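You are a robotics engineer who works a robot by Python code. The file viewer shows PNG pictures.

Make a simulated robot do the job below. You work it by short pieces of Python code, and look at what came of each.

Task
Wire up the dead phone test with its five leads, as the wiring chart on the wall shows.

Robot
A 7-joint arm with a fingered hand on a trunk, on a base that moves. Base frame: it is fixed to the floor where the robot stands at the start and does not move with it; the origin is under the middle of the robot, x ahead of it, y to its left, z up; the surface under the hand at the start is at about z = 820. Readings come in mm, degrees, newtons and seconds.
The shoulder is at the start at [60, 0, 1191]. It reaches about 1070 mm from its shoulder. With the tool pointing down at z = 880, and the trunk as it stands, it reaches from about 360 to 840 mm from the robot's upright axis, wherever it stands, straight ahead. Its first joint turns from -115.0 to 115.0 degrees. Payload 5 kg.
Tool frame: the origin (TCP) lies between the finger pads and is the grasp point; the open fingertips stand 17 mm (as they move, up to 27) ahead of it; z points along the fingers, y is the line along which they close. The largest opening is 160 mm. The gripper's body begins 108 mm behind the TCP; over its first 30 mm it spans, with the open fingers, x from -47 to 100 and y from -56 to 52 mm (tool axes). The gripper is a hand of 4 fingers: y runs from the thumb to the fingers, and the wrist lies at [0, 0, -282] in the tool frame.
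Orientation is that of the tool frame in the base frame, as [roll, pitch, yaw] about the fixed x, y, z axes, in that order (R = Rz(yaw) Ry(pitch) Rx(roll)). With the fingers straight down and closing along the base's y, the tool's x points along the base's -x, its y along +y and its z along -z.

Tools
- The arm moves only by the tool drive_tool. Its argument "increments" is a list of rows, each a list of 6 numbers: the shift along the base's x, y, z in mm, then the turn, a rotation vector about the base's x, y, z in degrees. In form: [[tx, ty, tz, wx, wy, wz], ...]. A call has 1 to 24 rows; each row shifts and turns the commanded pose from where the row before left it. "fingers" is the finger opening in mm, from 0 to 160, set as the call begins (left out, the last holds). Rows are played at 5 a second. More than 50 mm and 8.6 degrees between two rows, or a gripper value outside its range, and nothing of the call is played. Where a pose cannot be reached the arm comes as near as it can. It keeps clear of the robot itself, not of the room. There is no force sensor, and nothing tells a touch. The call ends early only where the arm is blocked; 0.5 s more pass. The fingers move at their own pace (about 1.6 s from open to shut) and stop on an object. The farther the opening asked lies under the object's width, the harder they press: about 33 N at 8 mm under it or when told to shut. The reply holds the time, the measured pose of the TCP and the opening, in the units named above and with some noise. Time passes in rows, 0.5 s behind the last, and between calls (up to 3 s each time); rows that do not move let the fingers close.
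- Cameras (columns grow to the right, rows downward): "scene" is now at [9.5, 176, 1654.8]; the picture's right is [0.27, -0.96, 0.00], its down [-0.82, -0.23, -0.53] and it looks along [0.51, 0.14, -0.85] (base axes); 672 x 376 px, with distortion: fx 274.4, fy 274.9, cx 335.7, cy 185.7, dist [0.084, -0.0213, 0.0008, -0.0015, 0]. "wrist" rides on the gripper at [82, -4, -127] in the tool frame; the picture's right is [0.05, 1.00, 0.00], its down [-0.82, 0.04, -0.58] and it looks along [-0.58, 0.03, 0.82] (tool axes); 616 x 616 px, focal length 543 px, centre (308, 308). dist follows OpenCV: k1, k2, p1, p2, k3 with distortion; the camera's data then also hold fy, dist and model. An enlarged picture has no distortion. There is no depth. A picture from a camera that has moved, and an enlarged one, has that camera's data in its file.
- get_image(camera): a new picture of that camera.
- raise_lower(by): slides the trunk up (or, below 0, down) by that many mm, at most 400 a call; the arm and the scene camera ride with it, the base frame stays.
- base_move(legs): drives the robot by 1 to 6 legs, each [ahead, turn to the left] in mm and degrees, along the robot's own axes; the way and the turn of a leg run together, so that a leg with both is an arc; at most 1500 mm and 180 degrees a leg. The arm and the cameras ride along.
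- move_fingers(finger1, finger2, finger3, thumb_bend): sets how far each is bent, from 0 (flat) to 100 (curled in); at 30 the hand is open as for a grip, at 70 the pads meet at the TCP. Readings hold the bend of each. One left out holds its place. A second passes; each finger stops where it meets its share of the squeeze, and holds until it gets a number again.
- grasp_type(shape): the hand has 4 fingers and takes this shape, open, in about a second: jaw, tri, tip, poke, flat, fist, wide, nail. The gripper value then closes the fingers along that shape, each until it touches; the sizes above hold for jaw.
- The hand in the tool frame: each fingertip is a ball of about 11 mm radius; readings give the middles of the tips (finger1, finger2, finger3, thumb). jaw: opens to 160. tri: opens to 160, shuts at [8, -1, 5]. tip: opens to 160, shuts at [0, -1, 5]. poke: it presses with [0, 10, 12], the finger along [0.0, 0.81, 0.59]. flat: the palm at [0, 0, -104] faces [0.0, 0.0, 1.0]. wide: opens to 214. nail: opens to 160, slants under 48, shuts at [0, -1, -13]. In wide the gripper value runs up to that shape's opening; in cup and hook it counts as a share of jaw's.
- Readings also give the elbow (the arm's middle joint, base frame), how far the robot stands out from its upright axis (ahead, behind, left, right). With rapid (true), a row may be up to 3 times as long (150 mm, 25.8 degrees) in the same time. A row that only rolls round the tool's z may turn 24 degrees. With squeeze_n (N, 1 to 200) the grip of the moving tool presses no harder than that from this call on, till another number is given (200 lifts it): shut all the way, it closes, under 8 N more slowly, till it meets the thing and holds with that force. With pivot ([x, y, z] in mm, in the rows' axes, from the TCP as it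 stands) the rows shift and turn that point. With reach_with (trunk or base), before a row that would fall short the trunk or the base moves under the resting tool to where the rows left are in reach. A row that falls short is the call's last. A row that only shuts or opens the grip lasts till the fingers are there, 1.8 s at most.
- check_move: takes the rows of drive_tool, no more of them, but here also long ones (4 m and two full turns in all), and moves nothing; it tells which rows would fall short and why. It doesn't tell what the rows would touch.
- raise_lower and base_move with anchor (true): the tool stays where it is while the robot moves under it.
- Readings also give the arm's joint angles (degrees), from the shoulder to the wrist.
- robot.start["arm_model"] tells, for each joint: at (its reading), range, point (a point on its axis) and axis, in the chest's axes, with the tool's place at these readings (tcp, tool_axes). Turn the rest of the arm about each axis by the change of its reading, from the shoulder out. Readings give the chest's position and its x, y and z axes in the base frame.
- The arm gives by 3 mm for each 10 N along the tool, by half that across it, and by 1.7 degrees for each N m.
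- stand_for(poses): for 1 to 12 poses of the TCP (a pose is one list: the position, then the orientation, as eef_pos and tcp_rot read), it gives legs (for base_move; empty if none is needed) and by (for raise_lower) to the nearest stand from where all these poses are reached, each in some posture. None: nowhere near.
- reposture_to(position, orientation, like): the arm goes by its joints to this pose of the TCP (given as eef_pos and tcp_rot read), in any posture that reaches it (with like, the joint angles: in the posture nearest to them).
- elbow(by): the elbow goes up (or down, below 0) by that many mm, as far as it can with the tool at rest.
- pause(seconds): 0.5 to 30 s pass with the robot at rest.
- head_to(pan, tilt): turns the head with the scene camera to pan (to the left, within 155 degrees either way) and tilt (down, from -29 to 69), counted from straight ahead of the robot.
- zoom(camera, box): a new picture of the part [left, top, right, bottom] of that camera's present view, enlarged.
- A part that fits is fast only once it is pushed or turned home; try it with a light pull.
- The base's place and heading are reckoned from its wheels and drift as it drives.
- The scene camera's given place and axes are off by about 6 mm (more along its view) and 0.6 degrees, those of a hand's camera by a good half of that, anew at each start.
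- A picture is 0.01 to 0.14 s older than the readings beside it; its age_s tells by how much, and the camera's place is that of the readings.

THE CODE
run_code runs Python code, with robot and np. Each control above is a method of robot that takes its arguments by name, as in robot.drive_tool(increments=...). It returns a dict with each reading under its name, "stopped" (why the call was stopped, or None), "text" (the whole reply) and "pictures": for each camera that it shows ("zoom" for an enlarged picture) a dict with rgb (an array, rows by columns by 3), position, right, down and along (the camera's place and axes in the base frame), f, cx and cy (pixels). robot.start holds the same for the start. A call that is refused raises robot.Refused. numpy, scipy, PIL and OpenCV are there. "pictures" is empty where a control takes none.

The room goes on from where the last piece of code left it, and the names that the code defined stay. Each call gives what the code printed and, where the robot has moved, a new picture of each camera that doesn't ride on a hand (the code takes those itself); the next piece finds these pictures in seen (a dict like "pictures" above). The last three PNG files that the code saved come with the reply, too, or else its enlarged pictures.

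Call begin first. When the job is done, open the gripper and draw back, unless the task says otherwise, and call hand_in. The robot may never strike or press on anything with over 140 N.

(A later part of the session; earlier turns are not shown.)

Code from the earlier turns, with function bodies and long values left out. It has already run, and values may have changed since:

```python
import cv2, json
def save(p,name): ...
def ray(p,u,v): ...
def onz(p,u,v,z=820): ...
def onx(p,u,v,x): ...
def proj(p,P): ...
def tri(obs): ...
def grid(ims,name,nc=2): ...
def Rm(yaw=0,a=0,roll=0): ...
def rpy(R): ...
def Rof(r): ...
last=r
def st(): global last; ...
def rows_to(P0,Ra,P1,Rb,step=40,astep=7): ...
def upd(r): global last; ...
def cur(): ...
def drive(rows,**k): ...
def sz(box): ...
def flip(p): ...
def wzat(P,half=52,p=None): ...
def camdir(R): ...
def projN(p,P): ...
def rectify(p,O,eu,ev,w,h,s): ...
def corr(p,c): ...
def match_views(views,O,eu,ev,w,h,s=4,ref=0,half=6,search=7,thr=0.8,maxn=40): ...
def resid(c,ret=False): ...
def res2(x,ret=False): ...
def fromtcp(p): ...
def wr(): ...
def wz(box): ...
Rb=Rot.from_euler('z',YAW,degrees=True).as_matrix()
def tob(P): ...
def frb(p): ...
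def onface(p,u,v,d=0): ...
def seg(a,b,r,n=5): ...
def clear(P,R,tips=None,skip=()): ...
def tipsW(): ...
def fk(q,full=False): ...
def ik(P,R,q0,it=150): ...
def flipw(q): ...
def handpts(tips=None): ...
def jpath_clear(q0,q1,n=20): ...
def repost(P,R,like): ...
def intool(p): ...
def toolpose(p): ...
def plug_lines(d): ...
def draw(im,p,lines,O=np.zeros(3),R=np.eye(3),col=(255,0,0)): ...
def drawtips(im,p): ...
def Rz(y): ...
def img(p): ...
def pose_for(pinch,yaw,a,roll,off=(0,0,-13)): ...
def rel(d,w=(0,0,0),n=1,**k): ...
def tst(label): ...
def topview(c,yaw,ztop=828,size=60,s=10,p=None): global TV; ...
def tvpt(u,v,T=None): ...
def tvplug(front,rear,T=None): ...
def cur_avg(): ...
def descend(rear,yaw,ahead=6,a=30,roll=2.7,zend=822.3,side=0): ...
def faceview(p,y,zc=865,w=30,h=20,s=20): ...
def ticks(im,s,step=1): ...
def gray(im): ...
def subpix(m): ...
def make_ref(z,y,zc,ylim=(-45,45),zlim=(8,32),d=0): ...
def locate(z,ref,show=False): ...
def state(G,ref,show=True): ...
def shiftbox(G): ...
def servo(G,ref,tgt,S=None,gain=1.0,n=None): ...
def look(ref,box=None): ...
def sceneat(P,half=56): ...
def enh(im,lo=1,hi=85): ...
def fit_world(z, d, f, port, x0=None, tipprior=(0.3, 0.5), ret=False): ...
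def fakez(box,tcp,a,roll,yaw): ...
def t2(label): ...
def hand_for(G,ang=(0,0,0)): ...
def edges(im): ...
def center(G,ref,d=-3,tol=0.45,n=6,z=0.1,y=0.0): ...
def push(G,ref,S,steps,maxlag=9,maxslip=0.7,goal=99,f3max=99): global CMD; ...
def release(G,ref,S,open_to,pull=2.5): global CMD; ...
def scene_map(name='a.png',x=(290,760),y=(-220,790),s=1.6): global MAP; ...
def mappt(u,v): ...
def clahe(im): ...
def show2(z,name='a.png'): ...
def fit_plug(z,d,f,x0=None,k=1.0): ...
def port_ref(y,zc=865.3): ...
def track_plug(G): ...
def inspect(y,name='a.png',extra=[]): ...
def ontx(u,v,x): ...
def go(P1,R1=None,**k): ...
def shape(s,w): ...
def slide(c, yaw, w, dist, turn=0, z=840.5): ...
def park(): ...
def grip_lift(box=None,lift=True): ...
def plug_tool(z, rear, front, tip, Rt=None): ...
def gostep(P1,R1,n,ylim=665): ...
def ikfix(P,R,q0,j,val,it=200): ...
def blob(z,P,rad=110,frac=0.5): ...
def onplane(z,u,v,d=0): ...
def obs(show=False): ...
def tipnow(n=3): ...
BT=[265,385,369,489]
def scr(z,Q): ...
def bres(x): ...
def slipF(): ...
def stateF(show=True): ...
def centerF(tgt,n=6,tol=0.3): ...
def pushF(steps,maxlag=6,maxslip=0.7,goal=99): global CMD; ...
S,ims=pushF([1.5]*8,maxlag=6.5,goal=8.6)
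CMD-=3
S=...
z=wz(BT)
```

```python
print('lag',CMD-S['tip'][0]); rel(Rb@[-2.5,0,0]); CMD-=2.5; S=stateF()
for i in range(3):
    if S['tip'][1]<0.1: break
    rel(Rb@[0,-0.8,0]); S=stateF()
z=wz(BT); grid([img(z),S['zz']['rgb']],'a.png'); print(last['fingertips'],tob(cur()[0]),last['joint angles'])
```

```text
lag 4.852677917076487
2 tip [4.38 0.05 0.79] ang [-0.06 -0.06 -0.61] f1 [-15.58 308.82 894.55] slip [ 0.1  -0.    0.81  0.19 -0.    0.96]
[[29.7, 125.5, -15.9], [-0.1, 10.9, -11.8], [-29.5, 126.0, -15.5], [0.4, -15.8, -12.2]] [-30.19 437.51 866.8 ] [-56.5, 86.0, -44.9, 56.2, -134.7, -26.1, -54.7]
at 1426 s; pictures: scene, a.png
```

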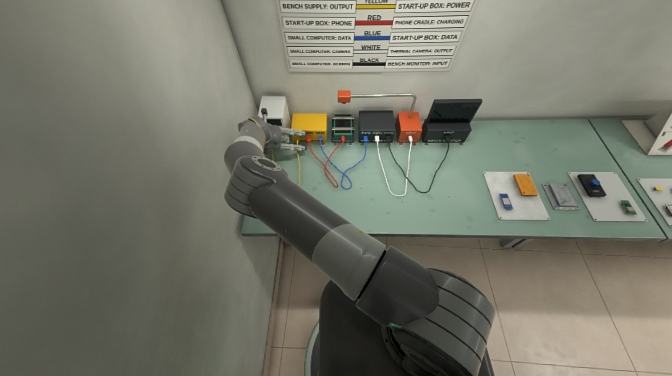

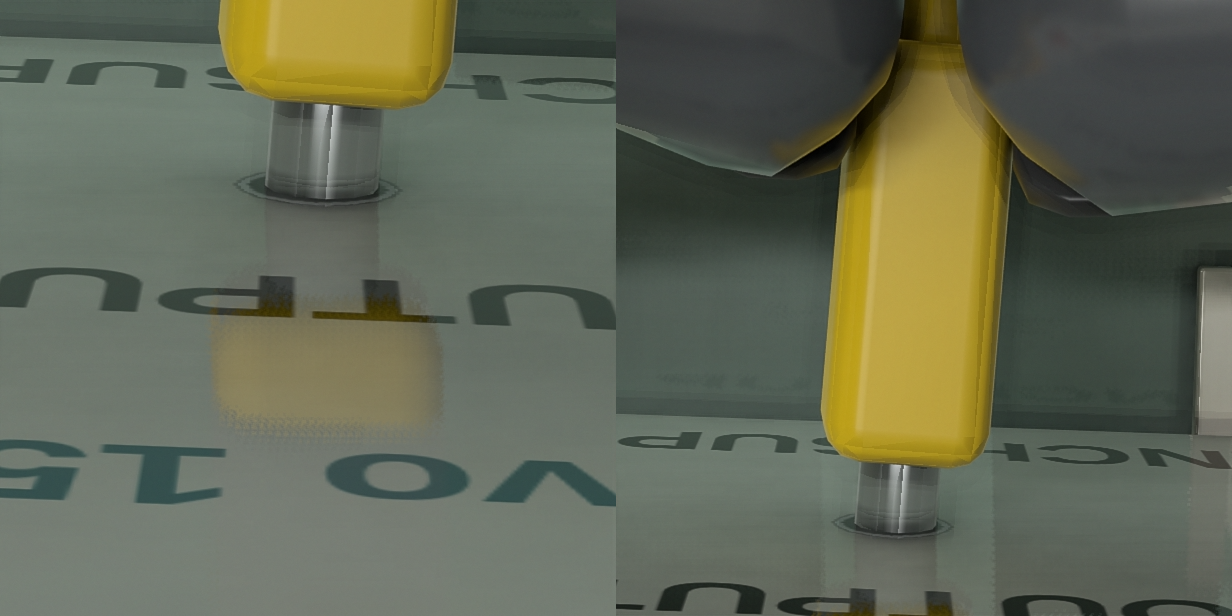

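```python
rel(Rb@[0,-0.6,-0.5]); S=stateF(); ims=[]
for i in range(8):
    dy=-np.clip((S['tip'][1]+0.3)*0.9,-0.5,0.8); dz=-np.clip((S['tip'][2]-0.2)*0.5,-0.4,0.4)
    rel(Rb@[1.3,dy,dz]); CMD+=1.3; S=stateF(False); ims.append(img(S['zz'])); lag=CMD-S['tip'][0]
    print(S['n'],'tip',S['tip'],'ang',S['ang'],'lag',round(lag,1),'f1',round(S['f1'][0]+10.5,1),'slip',S['sh'],last['fingertips'][3])
    if lag>8.5 or abs(S['sh'][1])>0.7 or S['tip'][0]>8.6 or abs(S['tip'][1])>1.3: break
grid(ims[-4:],'a.png',2)
```

```text
2 tip [4.38 0.04 0.8 ] ang [-0.07 -0.06 -0.62] f1 [-15.62 308.82 894.58] slip [ 0.09 -0.    0.81  0.17 -0.01  0.96]
2 tip [4.42 0.07 0.37] ang [-0.07 -0.07 -0.61] lag 3.7 f1 -5.0 slip [ 0.08 -0.01  0.81  0.15 -0.05  0.96] [0.4, -15.8, -12.2]
2 tip [ 4.55 -0.2   0.56] ang [-0.07 -0.07 -0.57] lag 4.9 f1 -4.8 slip [ 0.21 -0.05  0.83  0.13 -0.09  0.96] [-0.1, -15.7, -12.9]
2 tip [ 4.95 -0.12  0.11] ang [-0.12 -0.01 -0.59] lag 5.8 f1 -4.5 slip [ 0.16 -0.09  0.84  0.08 -0.18  0.96] [0.3, -15.2, -14.0]
2 tip [ 5.32 -0.13  0.03] ang [-0.11 -0.02 -0.62] lag 6.7 f1 -4.1 slip [ 0.16 -0.13  0.85  0.06 -0.22  0.95] [0.3, -15.2, -14.0]
1 tip [ 9.06 -0.21 -1.52] ang [-0.09 -0.   -0.71] lag 4.3 f1 -0.6 slip [ 0.33 -0.12  0.85  0.05 -0.2   0.95] [0.3, -15.2, -14.0]
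at 1428 s; pictures: scene, a.png
```

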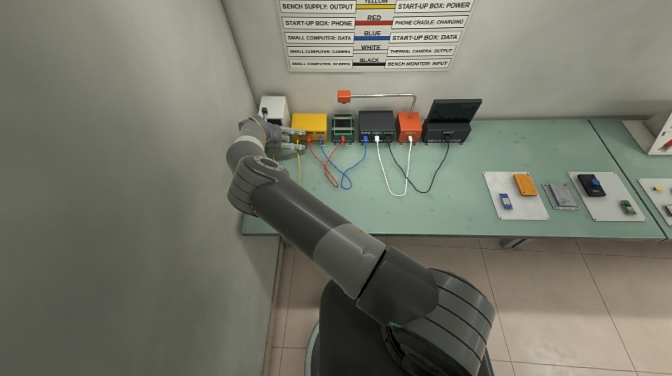

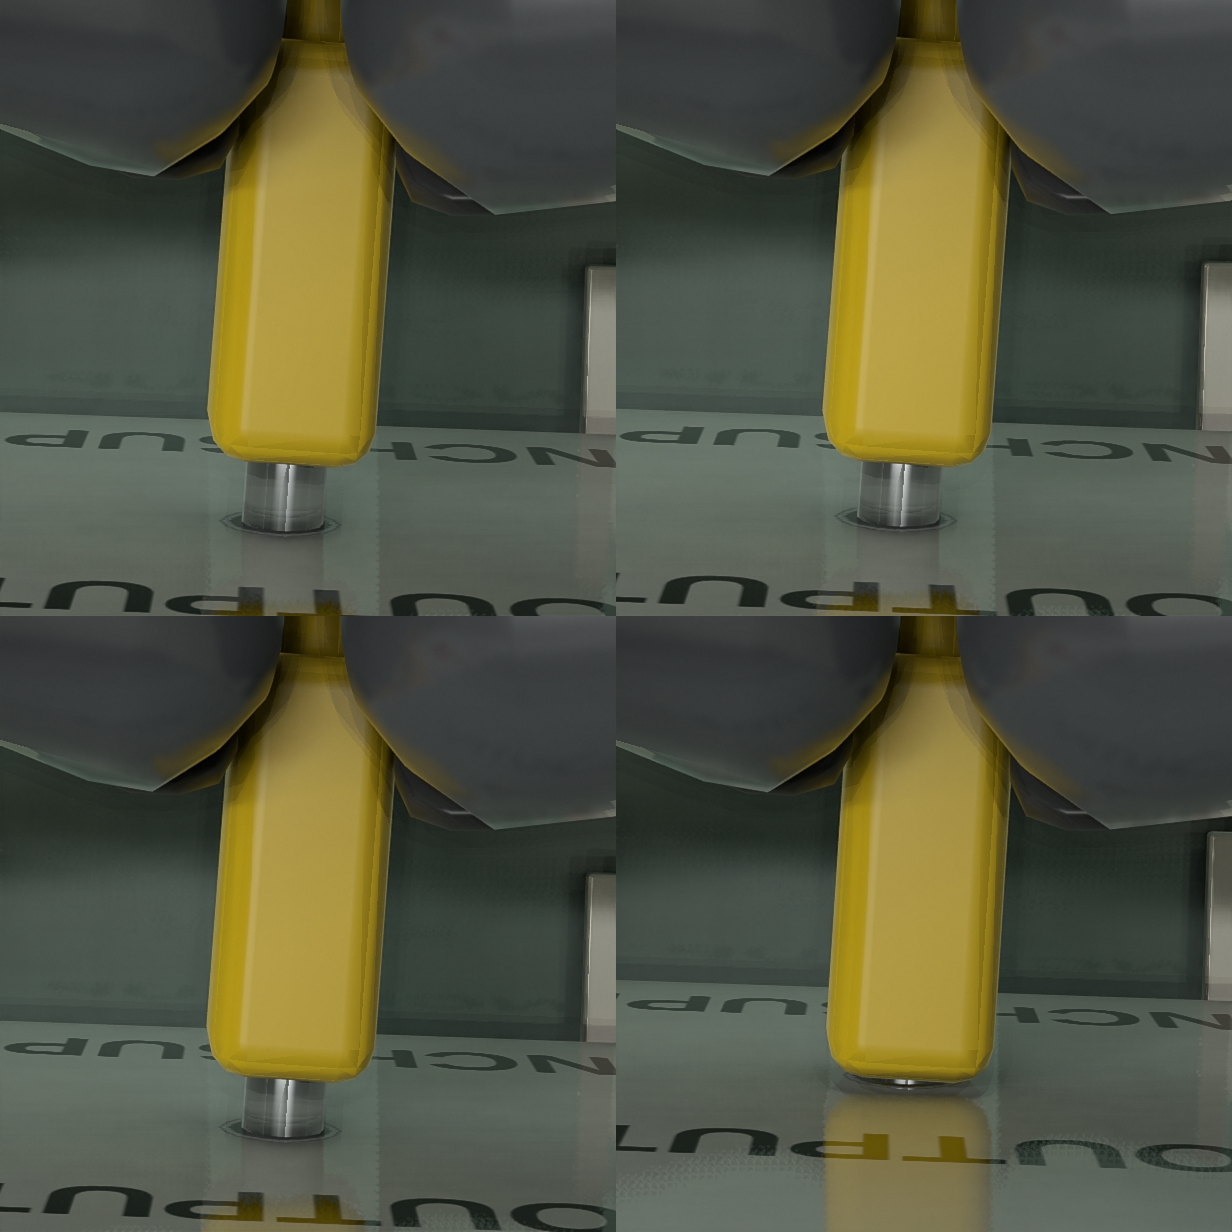

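```python
BG=[266,352,370,456]; ims=[img(wz(BG))]
for i in range(3):
    dy=-np.clip((S['tip'][1]+0.2)*0.7,-0.5,0.6)
    rel(Rb@[1.3,dy,0]); CMD+=1.3; S=stateF(False); ims.append(img(wz(BG))); lag=CMD-S['tip'][0]
    print(S['n'],'tip',S['tip'],'ang',S['ang'],'lag',round(lag,1),'f1',round(S['f1'][0]+10.5,1),'slip',S['sh'],last['fingertips'][0])
    if lag>7.5 or abs(S['sh'][1])>0.7 or abs(S['tip'][1])>1.3: break
grid(ims,'a.png',2)
```

```text
1 tip [ 9.41 -0.11 -1.5 ] ang [-0.11  0.04 -0.73] lag 5.2 f1 -0.3 slip [ 0.3  -0.16  0.83  0.02 -0.25  0.94] [29.7, 125.5, -15.9]
1 tip [ 9.43 -0.06 -1.53] ang [-0.11  0.09 -0.74] lag 6.5 f1 -0.2 slip [ 0.29 -0.22  0.83 -0.01 -0.3   0.92] [29.7, 125.5, -15.9]
1 tip [ 9.41 -0.33 -0.41] ang [-0.07  0.11 -0.79] lag 7.8 f1 -0.4 slip [ 0.3  -0.28  0.83 -0.03 -0.35  0.9 ] [29.7, 125.5, -15.9]
at 1429 s; pictures: scene, a.png
```

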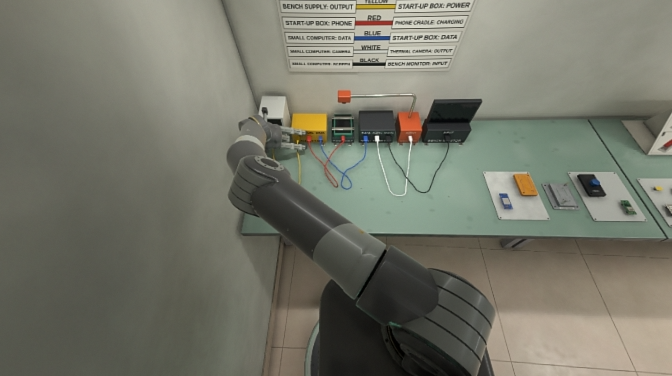

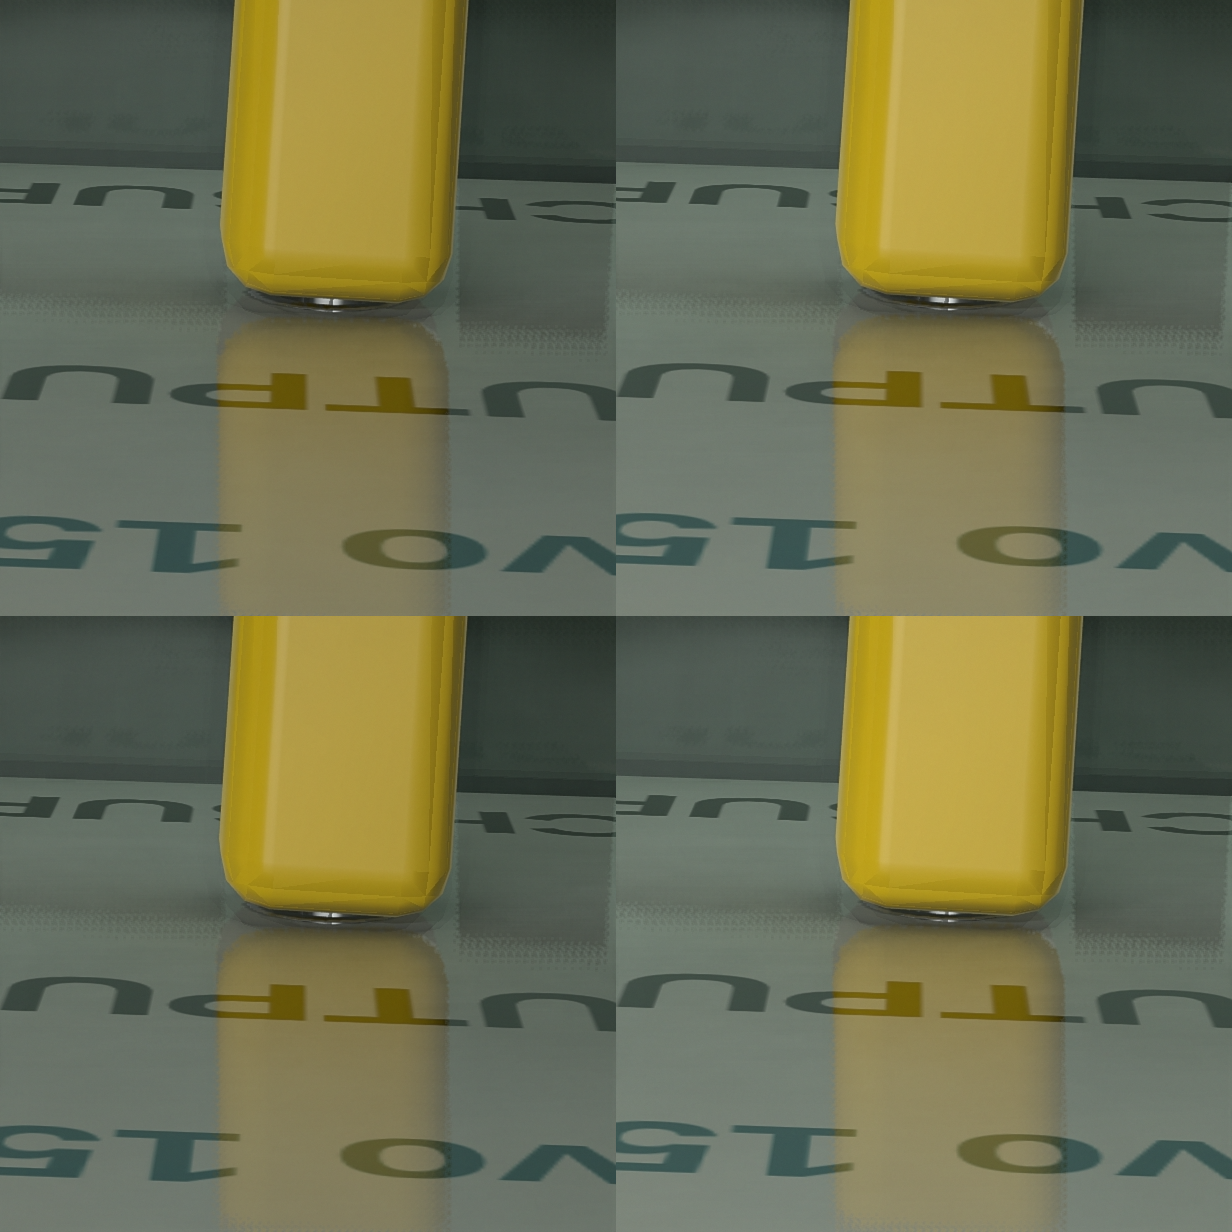

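```python
ims=[]
for s in (-2,-2,-2,-2,-1.5):
    dy=-np.clip((S['tip'][1]+0.1)*1.0,-0.9,0.9)
    rel(Rb@[s,dy,0]); CMD+=s; S=stateF(False); ims.append(img(wz(BG))); lag=CMD-S['tip'][0]
    print(S['n'],'tip',S['tip'],'ang',S['ang'],'lag',round(lag,1),'slip',S['sh'])
    if S['tip'][0]<8.7: break
grid(ims[-4:],'a.png',2)
```

```text
1 tip [ 9.48 -0.55 -0.26] ang [-0.04  0.06 -0.8 ] lag 5.7 slip [ 0.42 -0.27  0.84  0.   -0.31  0.92]
0 tip [ 7.84 -1.58  0.9 ] ang [-0.11  0.02 -0.79] lag 5.4 slip [ 0.56 -0.21  0.84  0.03 -0.26  0.91]
at 1430 s; pictures: scene, a.png
```

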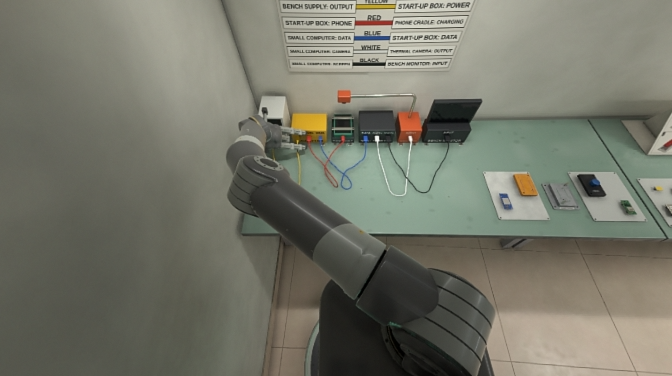

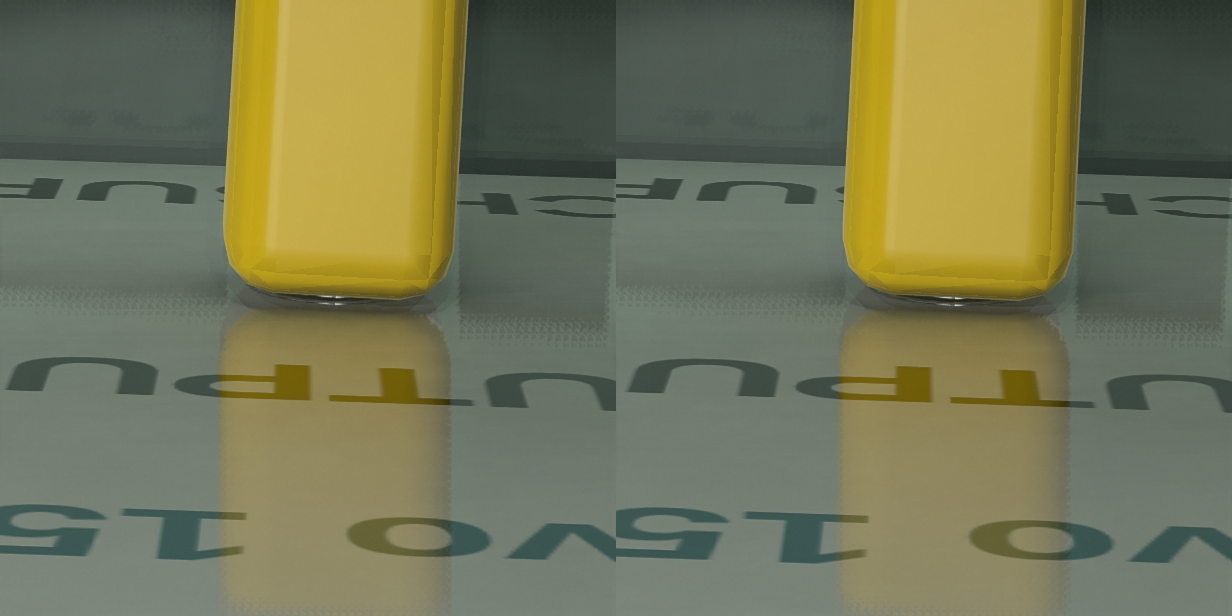

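```python
T0=edges(ims[0])
def trk():
    z=wz(BG); g=edges(z['rgb']); out=[]
    for (x0,x1,y0,y1,k) in ((60,215,345,410,22.6),(215,455,235,292,21.3)):
        sp=50; gp=cv2.copyMakeBorder(g,60,60,60,60,cv2.BORDER_REPLICATE)
        mx,x,y=subpix(cv2.matchTemplate(gp[y0+60-sp:y1+60+sp,x0+60-sp:x1+60+sp],T0[y0:y1,x0:x1],cv2.TM_CCOEFF_NORMED)); out+=[(x-sp)/k,(y-sp)/k,mx]
    o=np.array(out); r=dict(y=-0.55-o[0],d=9.48-o[1],gap=o[1]-o[4],o=o,im=img(z)); print('hand y',round(r['y'],2),'d',round(r['d'],2),'gap change',round(r['gap'],2),'raw',o,'lag',round(CMD-r['d'],1)); return r
r=trk(); ims2=[]
for s in (0,-1.5,-1.5,-1.5,-1.2):
    dy=-np.clip((r['y']+0.1)*1.2,-1.0,1.0)
    rel(Rb@[s,dy,0]); CMD+=s; r=trk(); ims2.append(r['im'])
    if r['gap']>0.6: break
grid(ims2[-4:],'a.png',2)
```

```text
hand y -0.78 d 9.4 gap change 0.03 raw [0.23 0.08 1.   0.13 0.05 0.99] lag 3.8
hand y -0.83 d 9.38 gap change 0.04 raw [0.28 0.1  0.99 0.15 0.06 0.99] lag 3.8
hand y -0.78 d 9.36 gap change 0.05 raw [0.23 0.12 0.99 0.11 0.07 0.99] lag 2.4
hand y -0.73 d 9.3 gap change 0.08 raw [0.18 0.18 0.99 0.09 0.11 0.99] lag 0.9
hand y -0.75 d 9.22 gap change 0.1 raw [0.2  0.26 0.99 0.12 0.15 0.99] lag -0.5
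hand y -0.76 d 9.09 gap change 0.18 raw [0.21 0.39 0.99 0.12 0.21 0.98] lag -1.6
at 1432 s; pictures: scene, a.png
```

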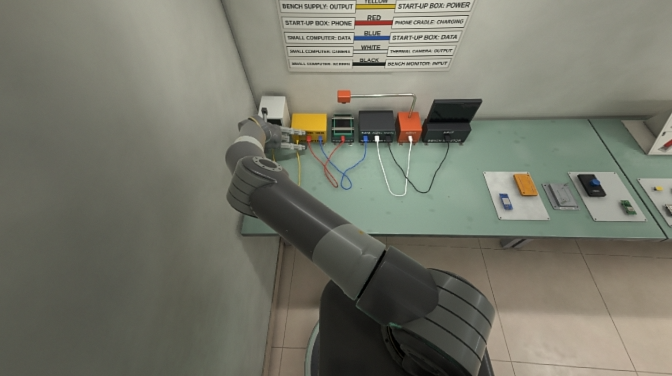

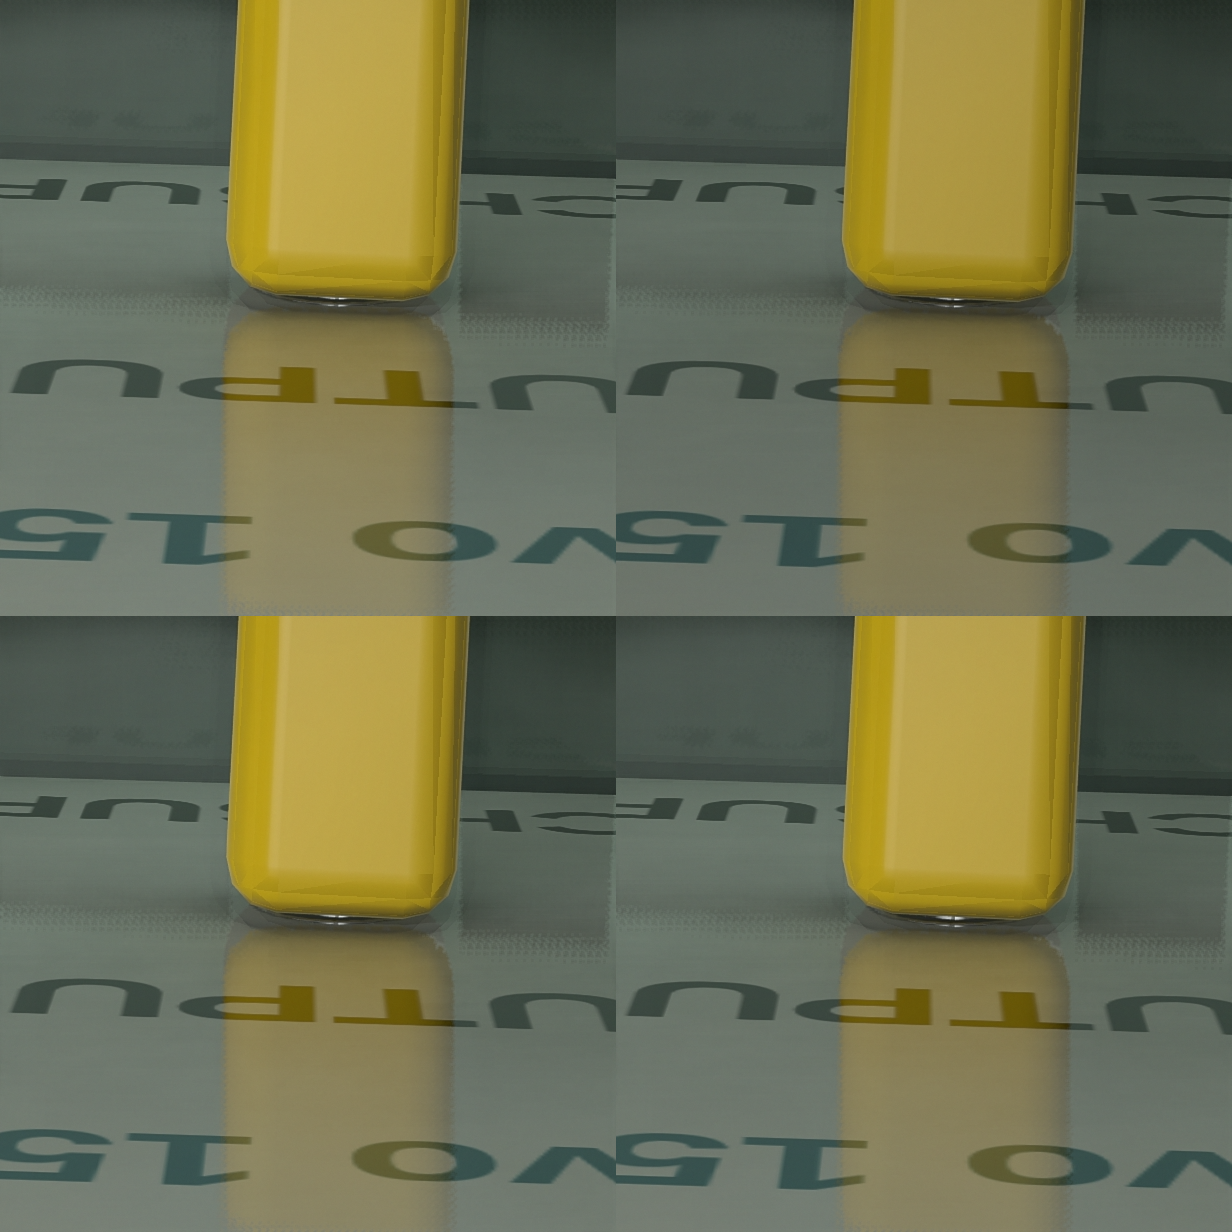

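```python
ims2=[]
for s in (2.5,2,1.5,1.2,-2.5,-2):
    dy=-np.clip((r['y']+0.4)*1.0,-0.6,0.6)
    rel(Rb@[s,dy,0]); CMD+=s; r=trk(); ims2.append(r['im'])
print(clear(*cur(),tips=[[30,125,-15],[0,19,-11],[-30,126,-16],[0,-22,-14]],skip=('startup','supply')))
drive([[0]*6]*2,fingers=18); print(last['shape'],last['width'],last['fingertips']); r=trk()
grid([ims2[3],ims2[5],r['im'],wz([200,230,440,470])['rgb']],'a.png',2)
```

```text
hand y -0.52 d 9.0 gap change 0.29 raw [-0.03  0.48  0.99 -0.01  0.19  0.98] lag 1.0
hand y -0.13 d 9.09 gap change 0.27 raw [-0.42  0.39  0.99 -0.25  0.12  0.97] lag 2.9
hand y -0.06 d 9.13 gap change 0.26 raw [-0.49  0.35  0.99 -0.28  0.09  0.97] lag 4.4
hand y -0.03 d 9.17 gap change 0.25 raw [-0.52  0.31  0.99 -0.31  0.06  0.97] lag 5.6
hand y -0.19 d 9.12 gap change 0.26 raw [-0.36  0.36  0.99 -0.18  0.1   0.97] lag 3.1
hand y -0.34 d 9.02 gap change 0.29 raw [-0.21  0.46  0.99 -0.08  0.16  0.97] lag 1.2
(np.float64(15.3), 'left', [0.0, -62.0, -52.0])
nail 17.7 [[29.7, 125.0, -14.9], [-0.2, 20.5, -11.1], [-30.5, 125.3, -15.9], [-0.2, -21.9, -13.0]]
hand y -1.31 d 9.59 gap change 0.43 raw [ 0.76 -0.11  0.98  0.71 -0.54  0.93] lag 0.6
at 1436 s; pictures: scene, a.png
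```

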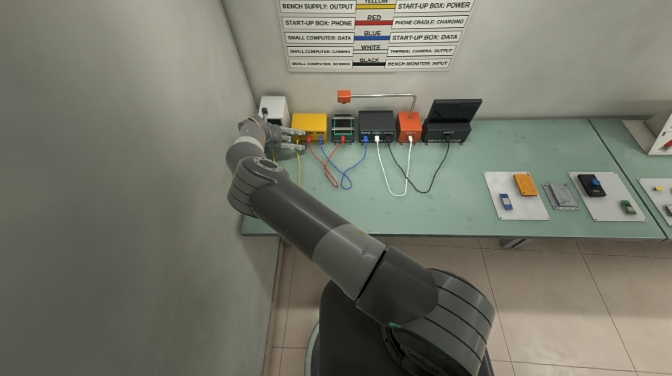

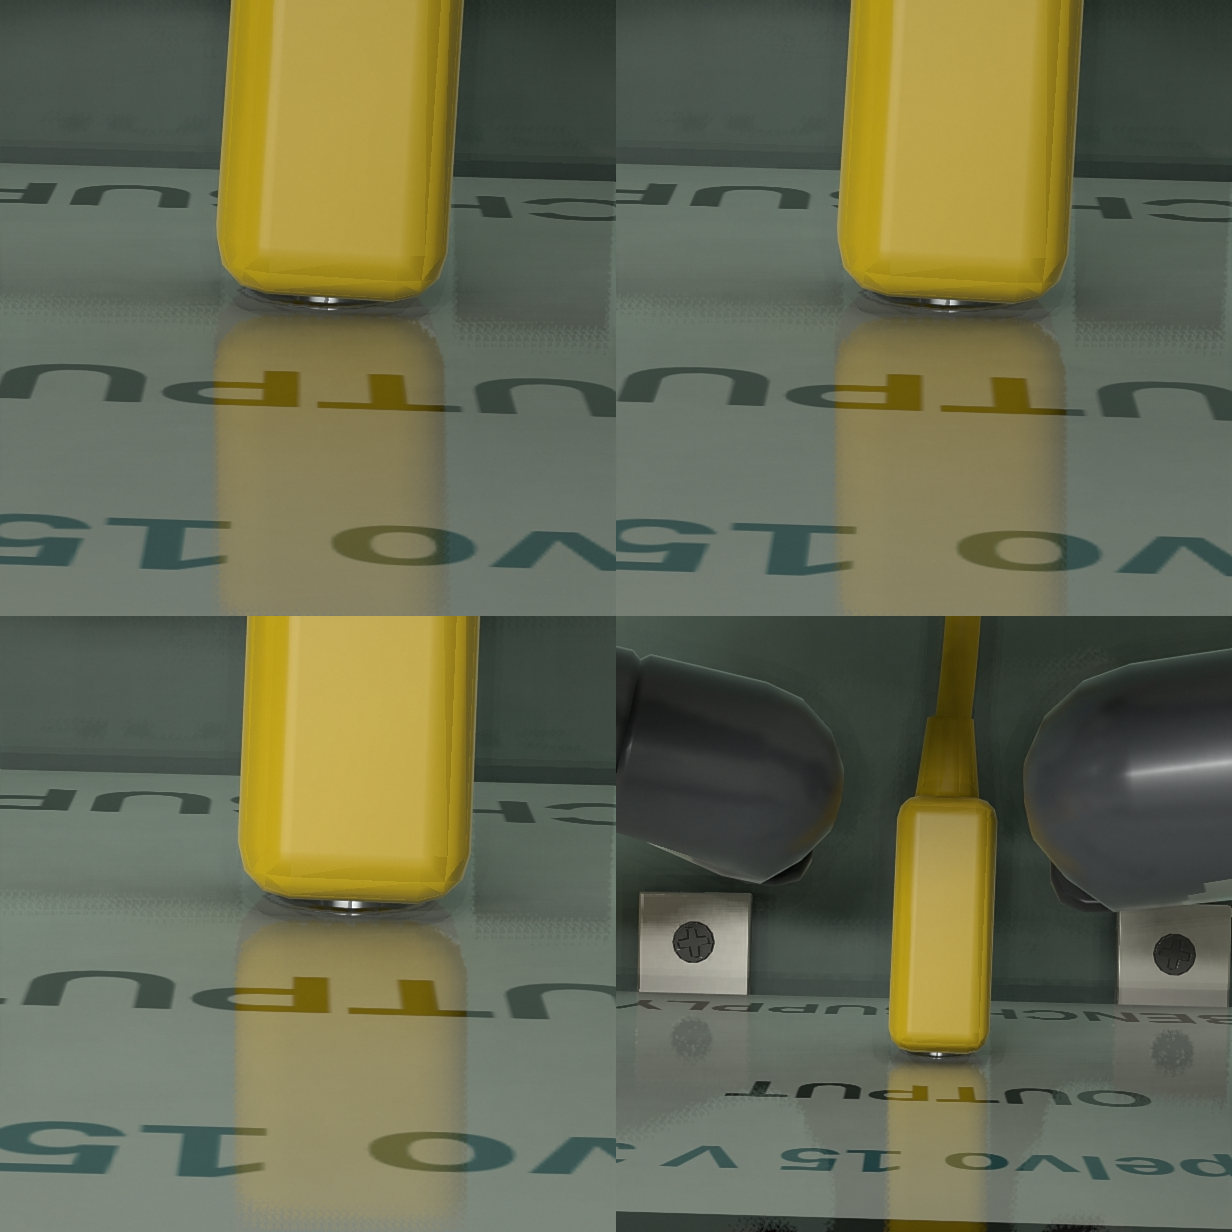

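```python
rel(Rb@[-6,0,10],n=3); rel(Rb@[-6,0,32],n=4)
RI=Rm(178,-36,0); GAP={}
def gapview(name,y,d=-24,zt=908):
    go(frb([d,y+3,zt]),RI,step=25,margin=6); p=wr(); z=wzat(frb([-4,y,868]),52,p); GAP[name]=z
    print(name,'cam',tob(z['position']),'elbow',last['elbow'],last['joint angles'],clear(*cur())); 
    im=rectify(z,frb([-4,y,868]),-Rb[:,1],-Rb[:,0],28,20,22); cv2.putText(im,name,(8,24),0,0.7,(255,0,255),2); return im
GI=[]
GI.append(gapview('OUTPUT',435.8,d=-32))
for n,y in (('POWER',338),('PHONE',290),('SU DATA',242)): GI.append(gapview(n,y,d=-32))
grid(GI,'a.png',2)
```

```text
OUTPUT cam [ -37.62  437.37 1063.14] elbow [195.3, 592.7, 1325.3] [-58.2, 81.1, -45.4, 60.4, -134.4, -27.7, -57.0] (np.float64(12.5), 'left', [0.0, -62.0, -52.0])
POWER cam [ -39.25  340.57 1063.1 ] elbow [218.3, 558.6, 1386.1] [-51.6, 71.3, -35.0, 77.2, -135.5, -12.2, -78.7] (np.float64(32.5), 'startup', [30.0, 125.0, -15.0])
PHONE cam [ -36.96  292.52 1061.49] elbow [242.0, 525.5, 1410.6] [-44.7, 67.2, -28.4, 82.2, -138.0, -5.9, -87.7] (np.float64(30.3), 'startup', [-0.0, 20.0, -11.0])
SU DATA cam [ -37.78  246.25 1059.9 ] elbow [264.0, 483.5, 1432.3] [-37.1, 63.6, -21.5, 87.0, -142.1, 0.3, -94.5] (np.float64(30.0), 'startup', [-0.0, -22.0, -13.0])
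at 1441 s; pictures: scene, a.png
```

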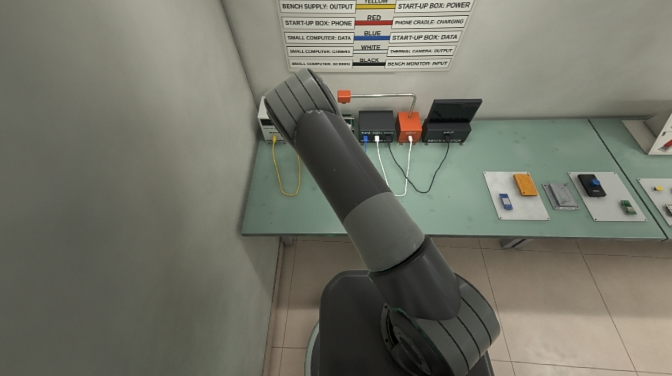

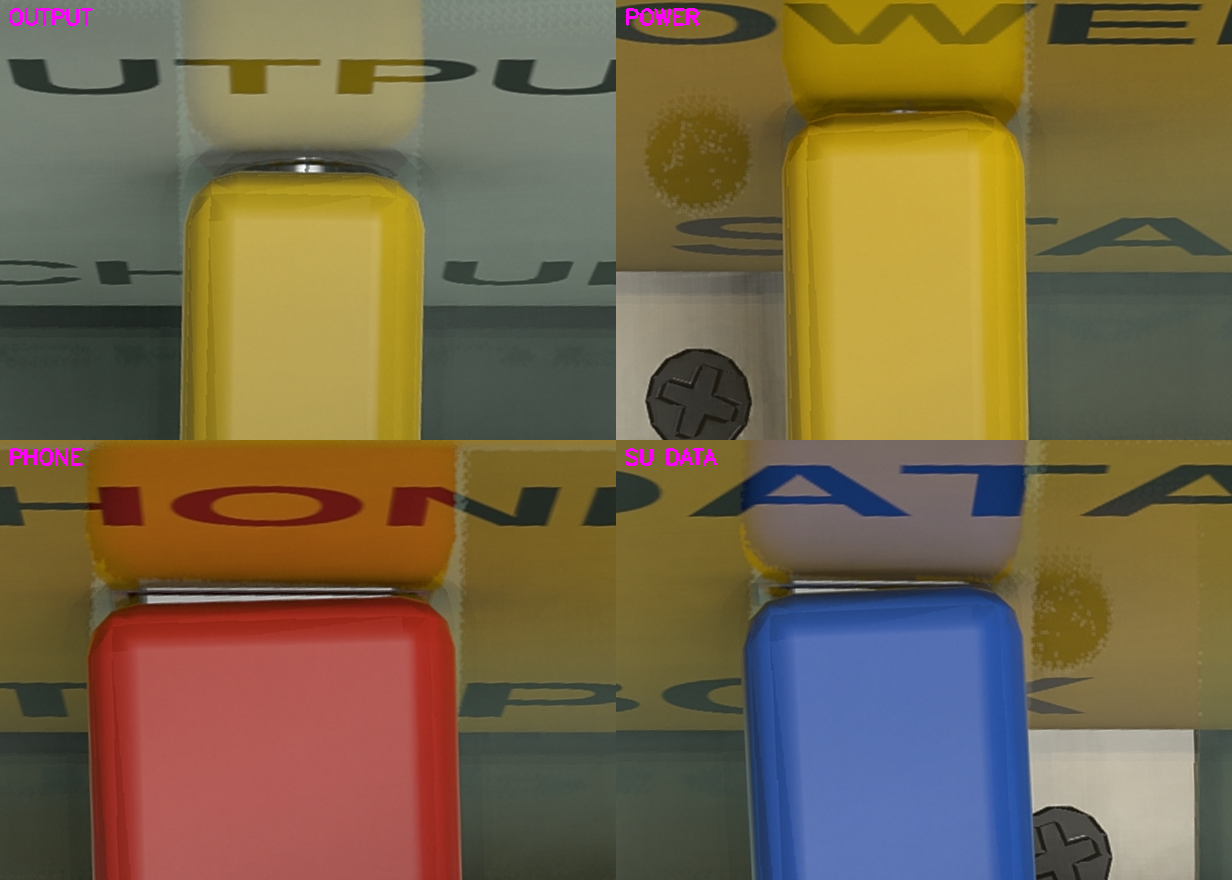

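```python
GI2=[]
for n,y in (('CRADLE',145),('DATA',48),('CAMERA',-0.5),('SCREEN',-48),('THERMAL',-142),('MONITOR',-294.5)):
    try: GI2.append(gapview(n,y,d=-34))
    except Exception as e: print(n,e); break
grid(GI2,'a.png',2)
```

```text
CRADLE cam [ -41.59  146.44 1061.64] elbow [297.9, 368.8, 1464.0] [-16.1, 58.0, -4.4, 94.4, -143.8, 10.2, -116.5] (np.float64(32.5), 'comp', [30.0, 125.0, -15.0])
DATA cam [ -39.12   50.89 1061.34] elbow [307.2, 253.1, 1469.0] [5.0, 57.6, 10.2, 96.9, -146.1, 14.6, -134.6] (np.float64(30.7), 'comp', [30.0, 125.0, -15.0])
CAMERA cam [ -39.23    2.36 1062.77] elbow [302.2, 208.0, 1468.3] [12.8, 57.9, 13.6, 97.4, -152.8, 14.5, -134.5] (np.float64(30.5), 'therm', [30.0, 125.0, -15.0])
SCREEN cam [ -40.82  -43.72 1062.07] elbow [290.9, 163.1, 1462.3] [20.8, 58.7, 17.8, 97.0, -152.6, 13.6, -141.2] (np.float64(32.4), 'therm', [30.0, 125.0, -15.0])
THERMAL cam [ -40.77 -141.21 1059.47] elbow [268.5, 100.4, 1444.5] [32.2, 61.2, 20.9, 93.1, -154.1, 7.9, -146.7] (np.float64(30.9), 'mon', [30.0, 125.0, -15.0])
MONITOR cam [ -41.61 -293.3  1060.65] elbow [231.5, 35.2, 1415.7] [44.0, 66.4, 21.3, 79.7, -156.3, -8.0, -148.5] (np.float64(33.6), 'mon', [-0.0, 20.0, -11.0])
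at 1448 s; pictures: scene, a.png
```

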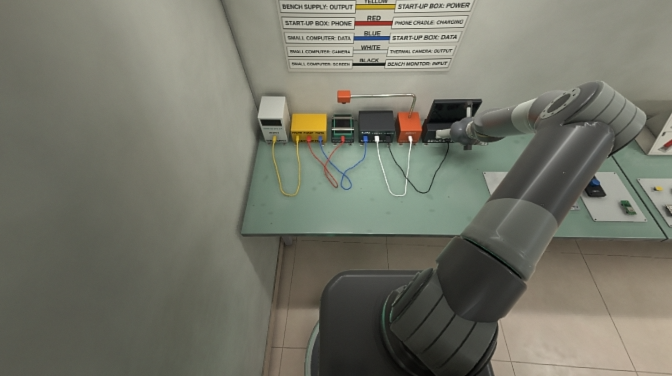

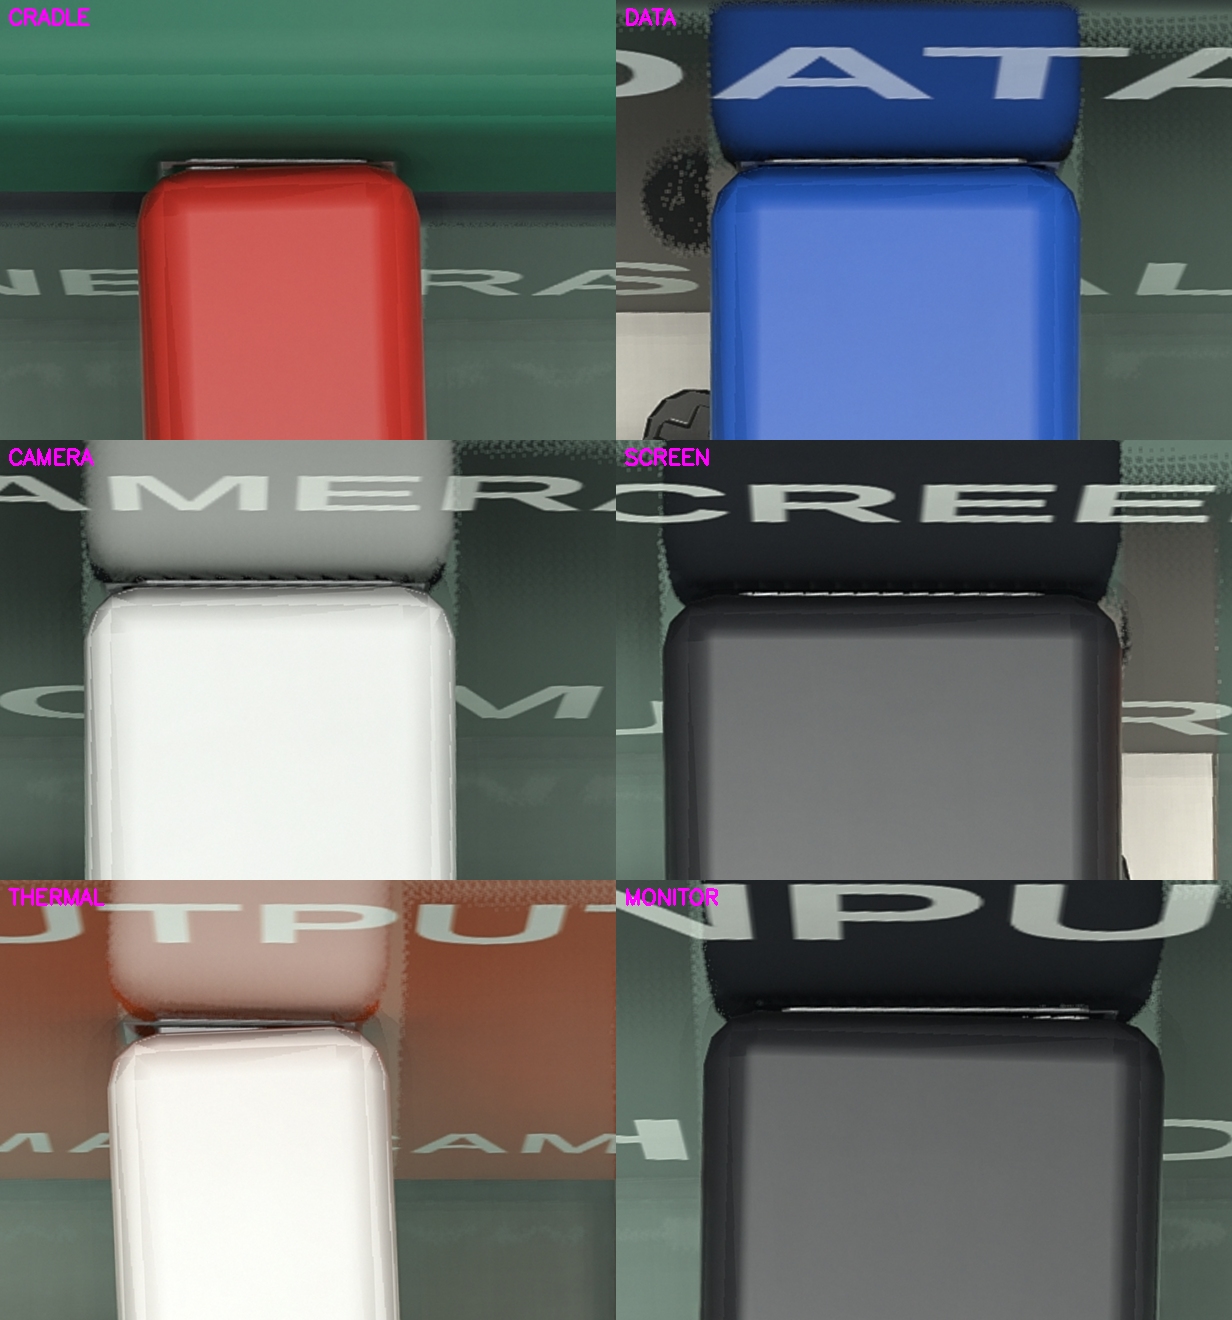

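```python
go(frb([-45,-100,915]),RI,step=30); go(frb([-45,200,915]),RI,step=30); 
SV=[]
for n,y in (('PHONE',290),('POWER',338),('OUTPUT',435.8)):
    go(frb([-45,y-92,915]),RI,step=25); 
    dd=-26 if n=='PHONE' else (-22 if n=='POWER' else -14)
    go(frb([dd,y-92,915]),RI,step=12,margin=12); p=wr(); z=wzat(frb([-12,y,865]),52,p); print(n,tob(z['position']),clear(*cur()),last['elbow']); SV.append(z)
    go(frb([-45,y-92,915]),RI,step=20)
grid([np.rot90(z['rgb'],2) for z in SV]+[np.rot90(p['rgb'],2)],'a.png',2)
```

```text
PHONE [ -31.17  197.14 1067.07] (np.float64(28.3), 'startup', [-0.0, -22.0, -13.0]) [302.6, 369.8, 1456.1]
POWER [ -27.88  244.6  1067.86] (np.float64(26.8), 'startup', [-0.0, 20.0, -11.0]) [299.9, 397.4, 1448.0]
OUTPUT [ -20.36  344.13 1066.98] (np.float64(18.7), 'supply', [-0.0, -31.0, -24.0]) [205.9, 583.0, 1343.8]
at 1462 s; pictures: scene, a.png
```

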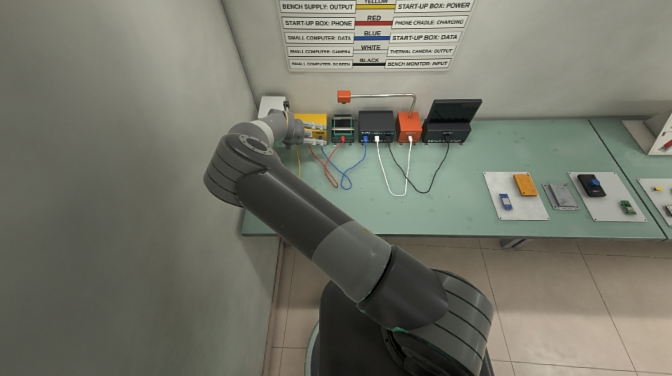

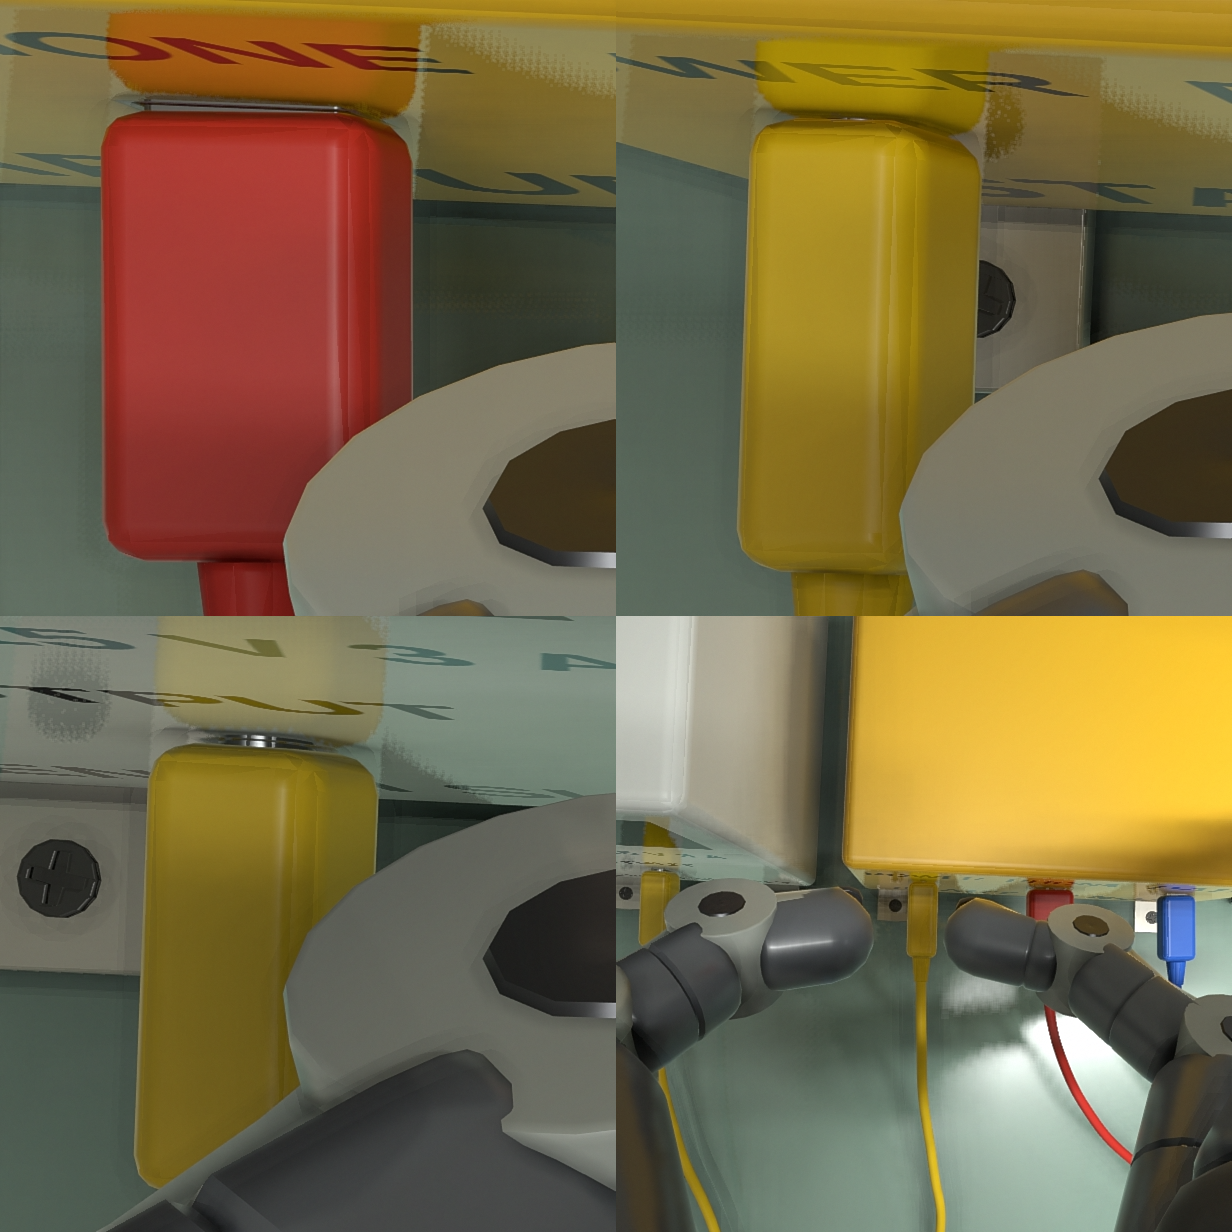

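```python
go(frb([-130,330,930]),Rm(178,-46,0),step=20); print(last['elbow'],last['joint angles'])
print([k for k in last.keys()])
def fs(): print(last['shape'],last['width'],last['fingertips'],{k:last[k] for k in last if 'bend' in k or k=='fingers'})
fs(); shape('tip',24); fs(); i0=wz([200,200,440,440])['rgb']
ims=[i0]
for b in (64,67,70):
    upd(robot.move_fingers(finger1=0,finger3=0,finger2=b,thumb_bend=b)); fs(); ims.append(wz([200,200,440,440])['rgb'])
grid(ims,'a.png',2)
```

```text
[206.0, 526.3, 1472.0] [-47.3, 57.0, -13.6, 102.9, -133.8, 27.1, -109.2]
['stopped', 'text', 't', 'eef_pos', 'tcp_rot', 'width', 'shape', 'bend', 'fingertips', 'joint angles', 'elbow', "joints allow a turn about the tool's z of", 'trunk travel left (down, up)', 'robot x, y, heading', 'stands out', 'chest position', 'chest axes', 'head pan, tilt', 'pictures']
nail 17.9 [[29.7, 125.0, -14.9], [-0.2, 20.5, -11.1], [-30.5, 125.3, -15.9], [-0.2, -21.9, -13.0]] {'bend': [1.0, 71.0, 1.0, 56.0]}
tip 23.6 [[29.5, 124.1, -15.0], [-0.2, 22.7, 6.2], [-29.7, 122.3, -12.3], [-0.1, -23.9, 4.2]] {'bend': [2.0, 64.0, 3.0, 64.0]}
fingers 140.2 [[29.7, 124.9, -16.9], [-0.2, 22.7, 6.2], [-30.2, 127.7, -17.9], [-0.1, -23.9, 4.2]] {'bend': [0.0, 64.0, 0.0, 64.0]}
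fingers 135.0 [[29.7, 124.9, -16.9], [0.2, 17.0, 6.9], [-30.2, 127.7, -17.9], [0.4, -20.0, 3.8]] {'bend': [0.0, 67.0, 0.0, 67.0]}
fingers 129.3 [[29.7, 124.9, -16.9], [0.0, 10.8, 5.5], [-30.2, 127.7, -17.9], [0.1, -12.8, 3.9]] {'bend': [0.0, 70.0, 0.0, 69.0]}
at 1471 s; pictures: scene, a.png
```

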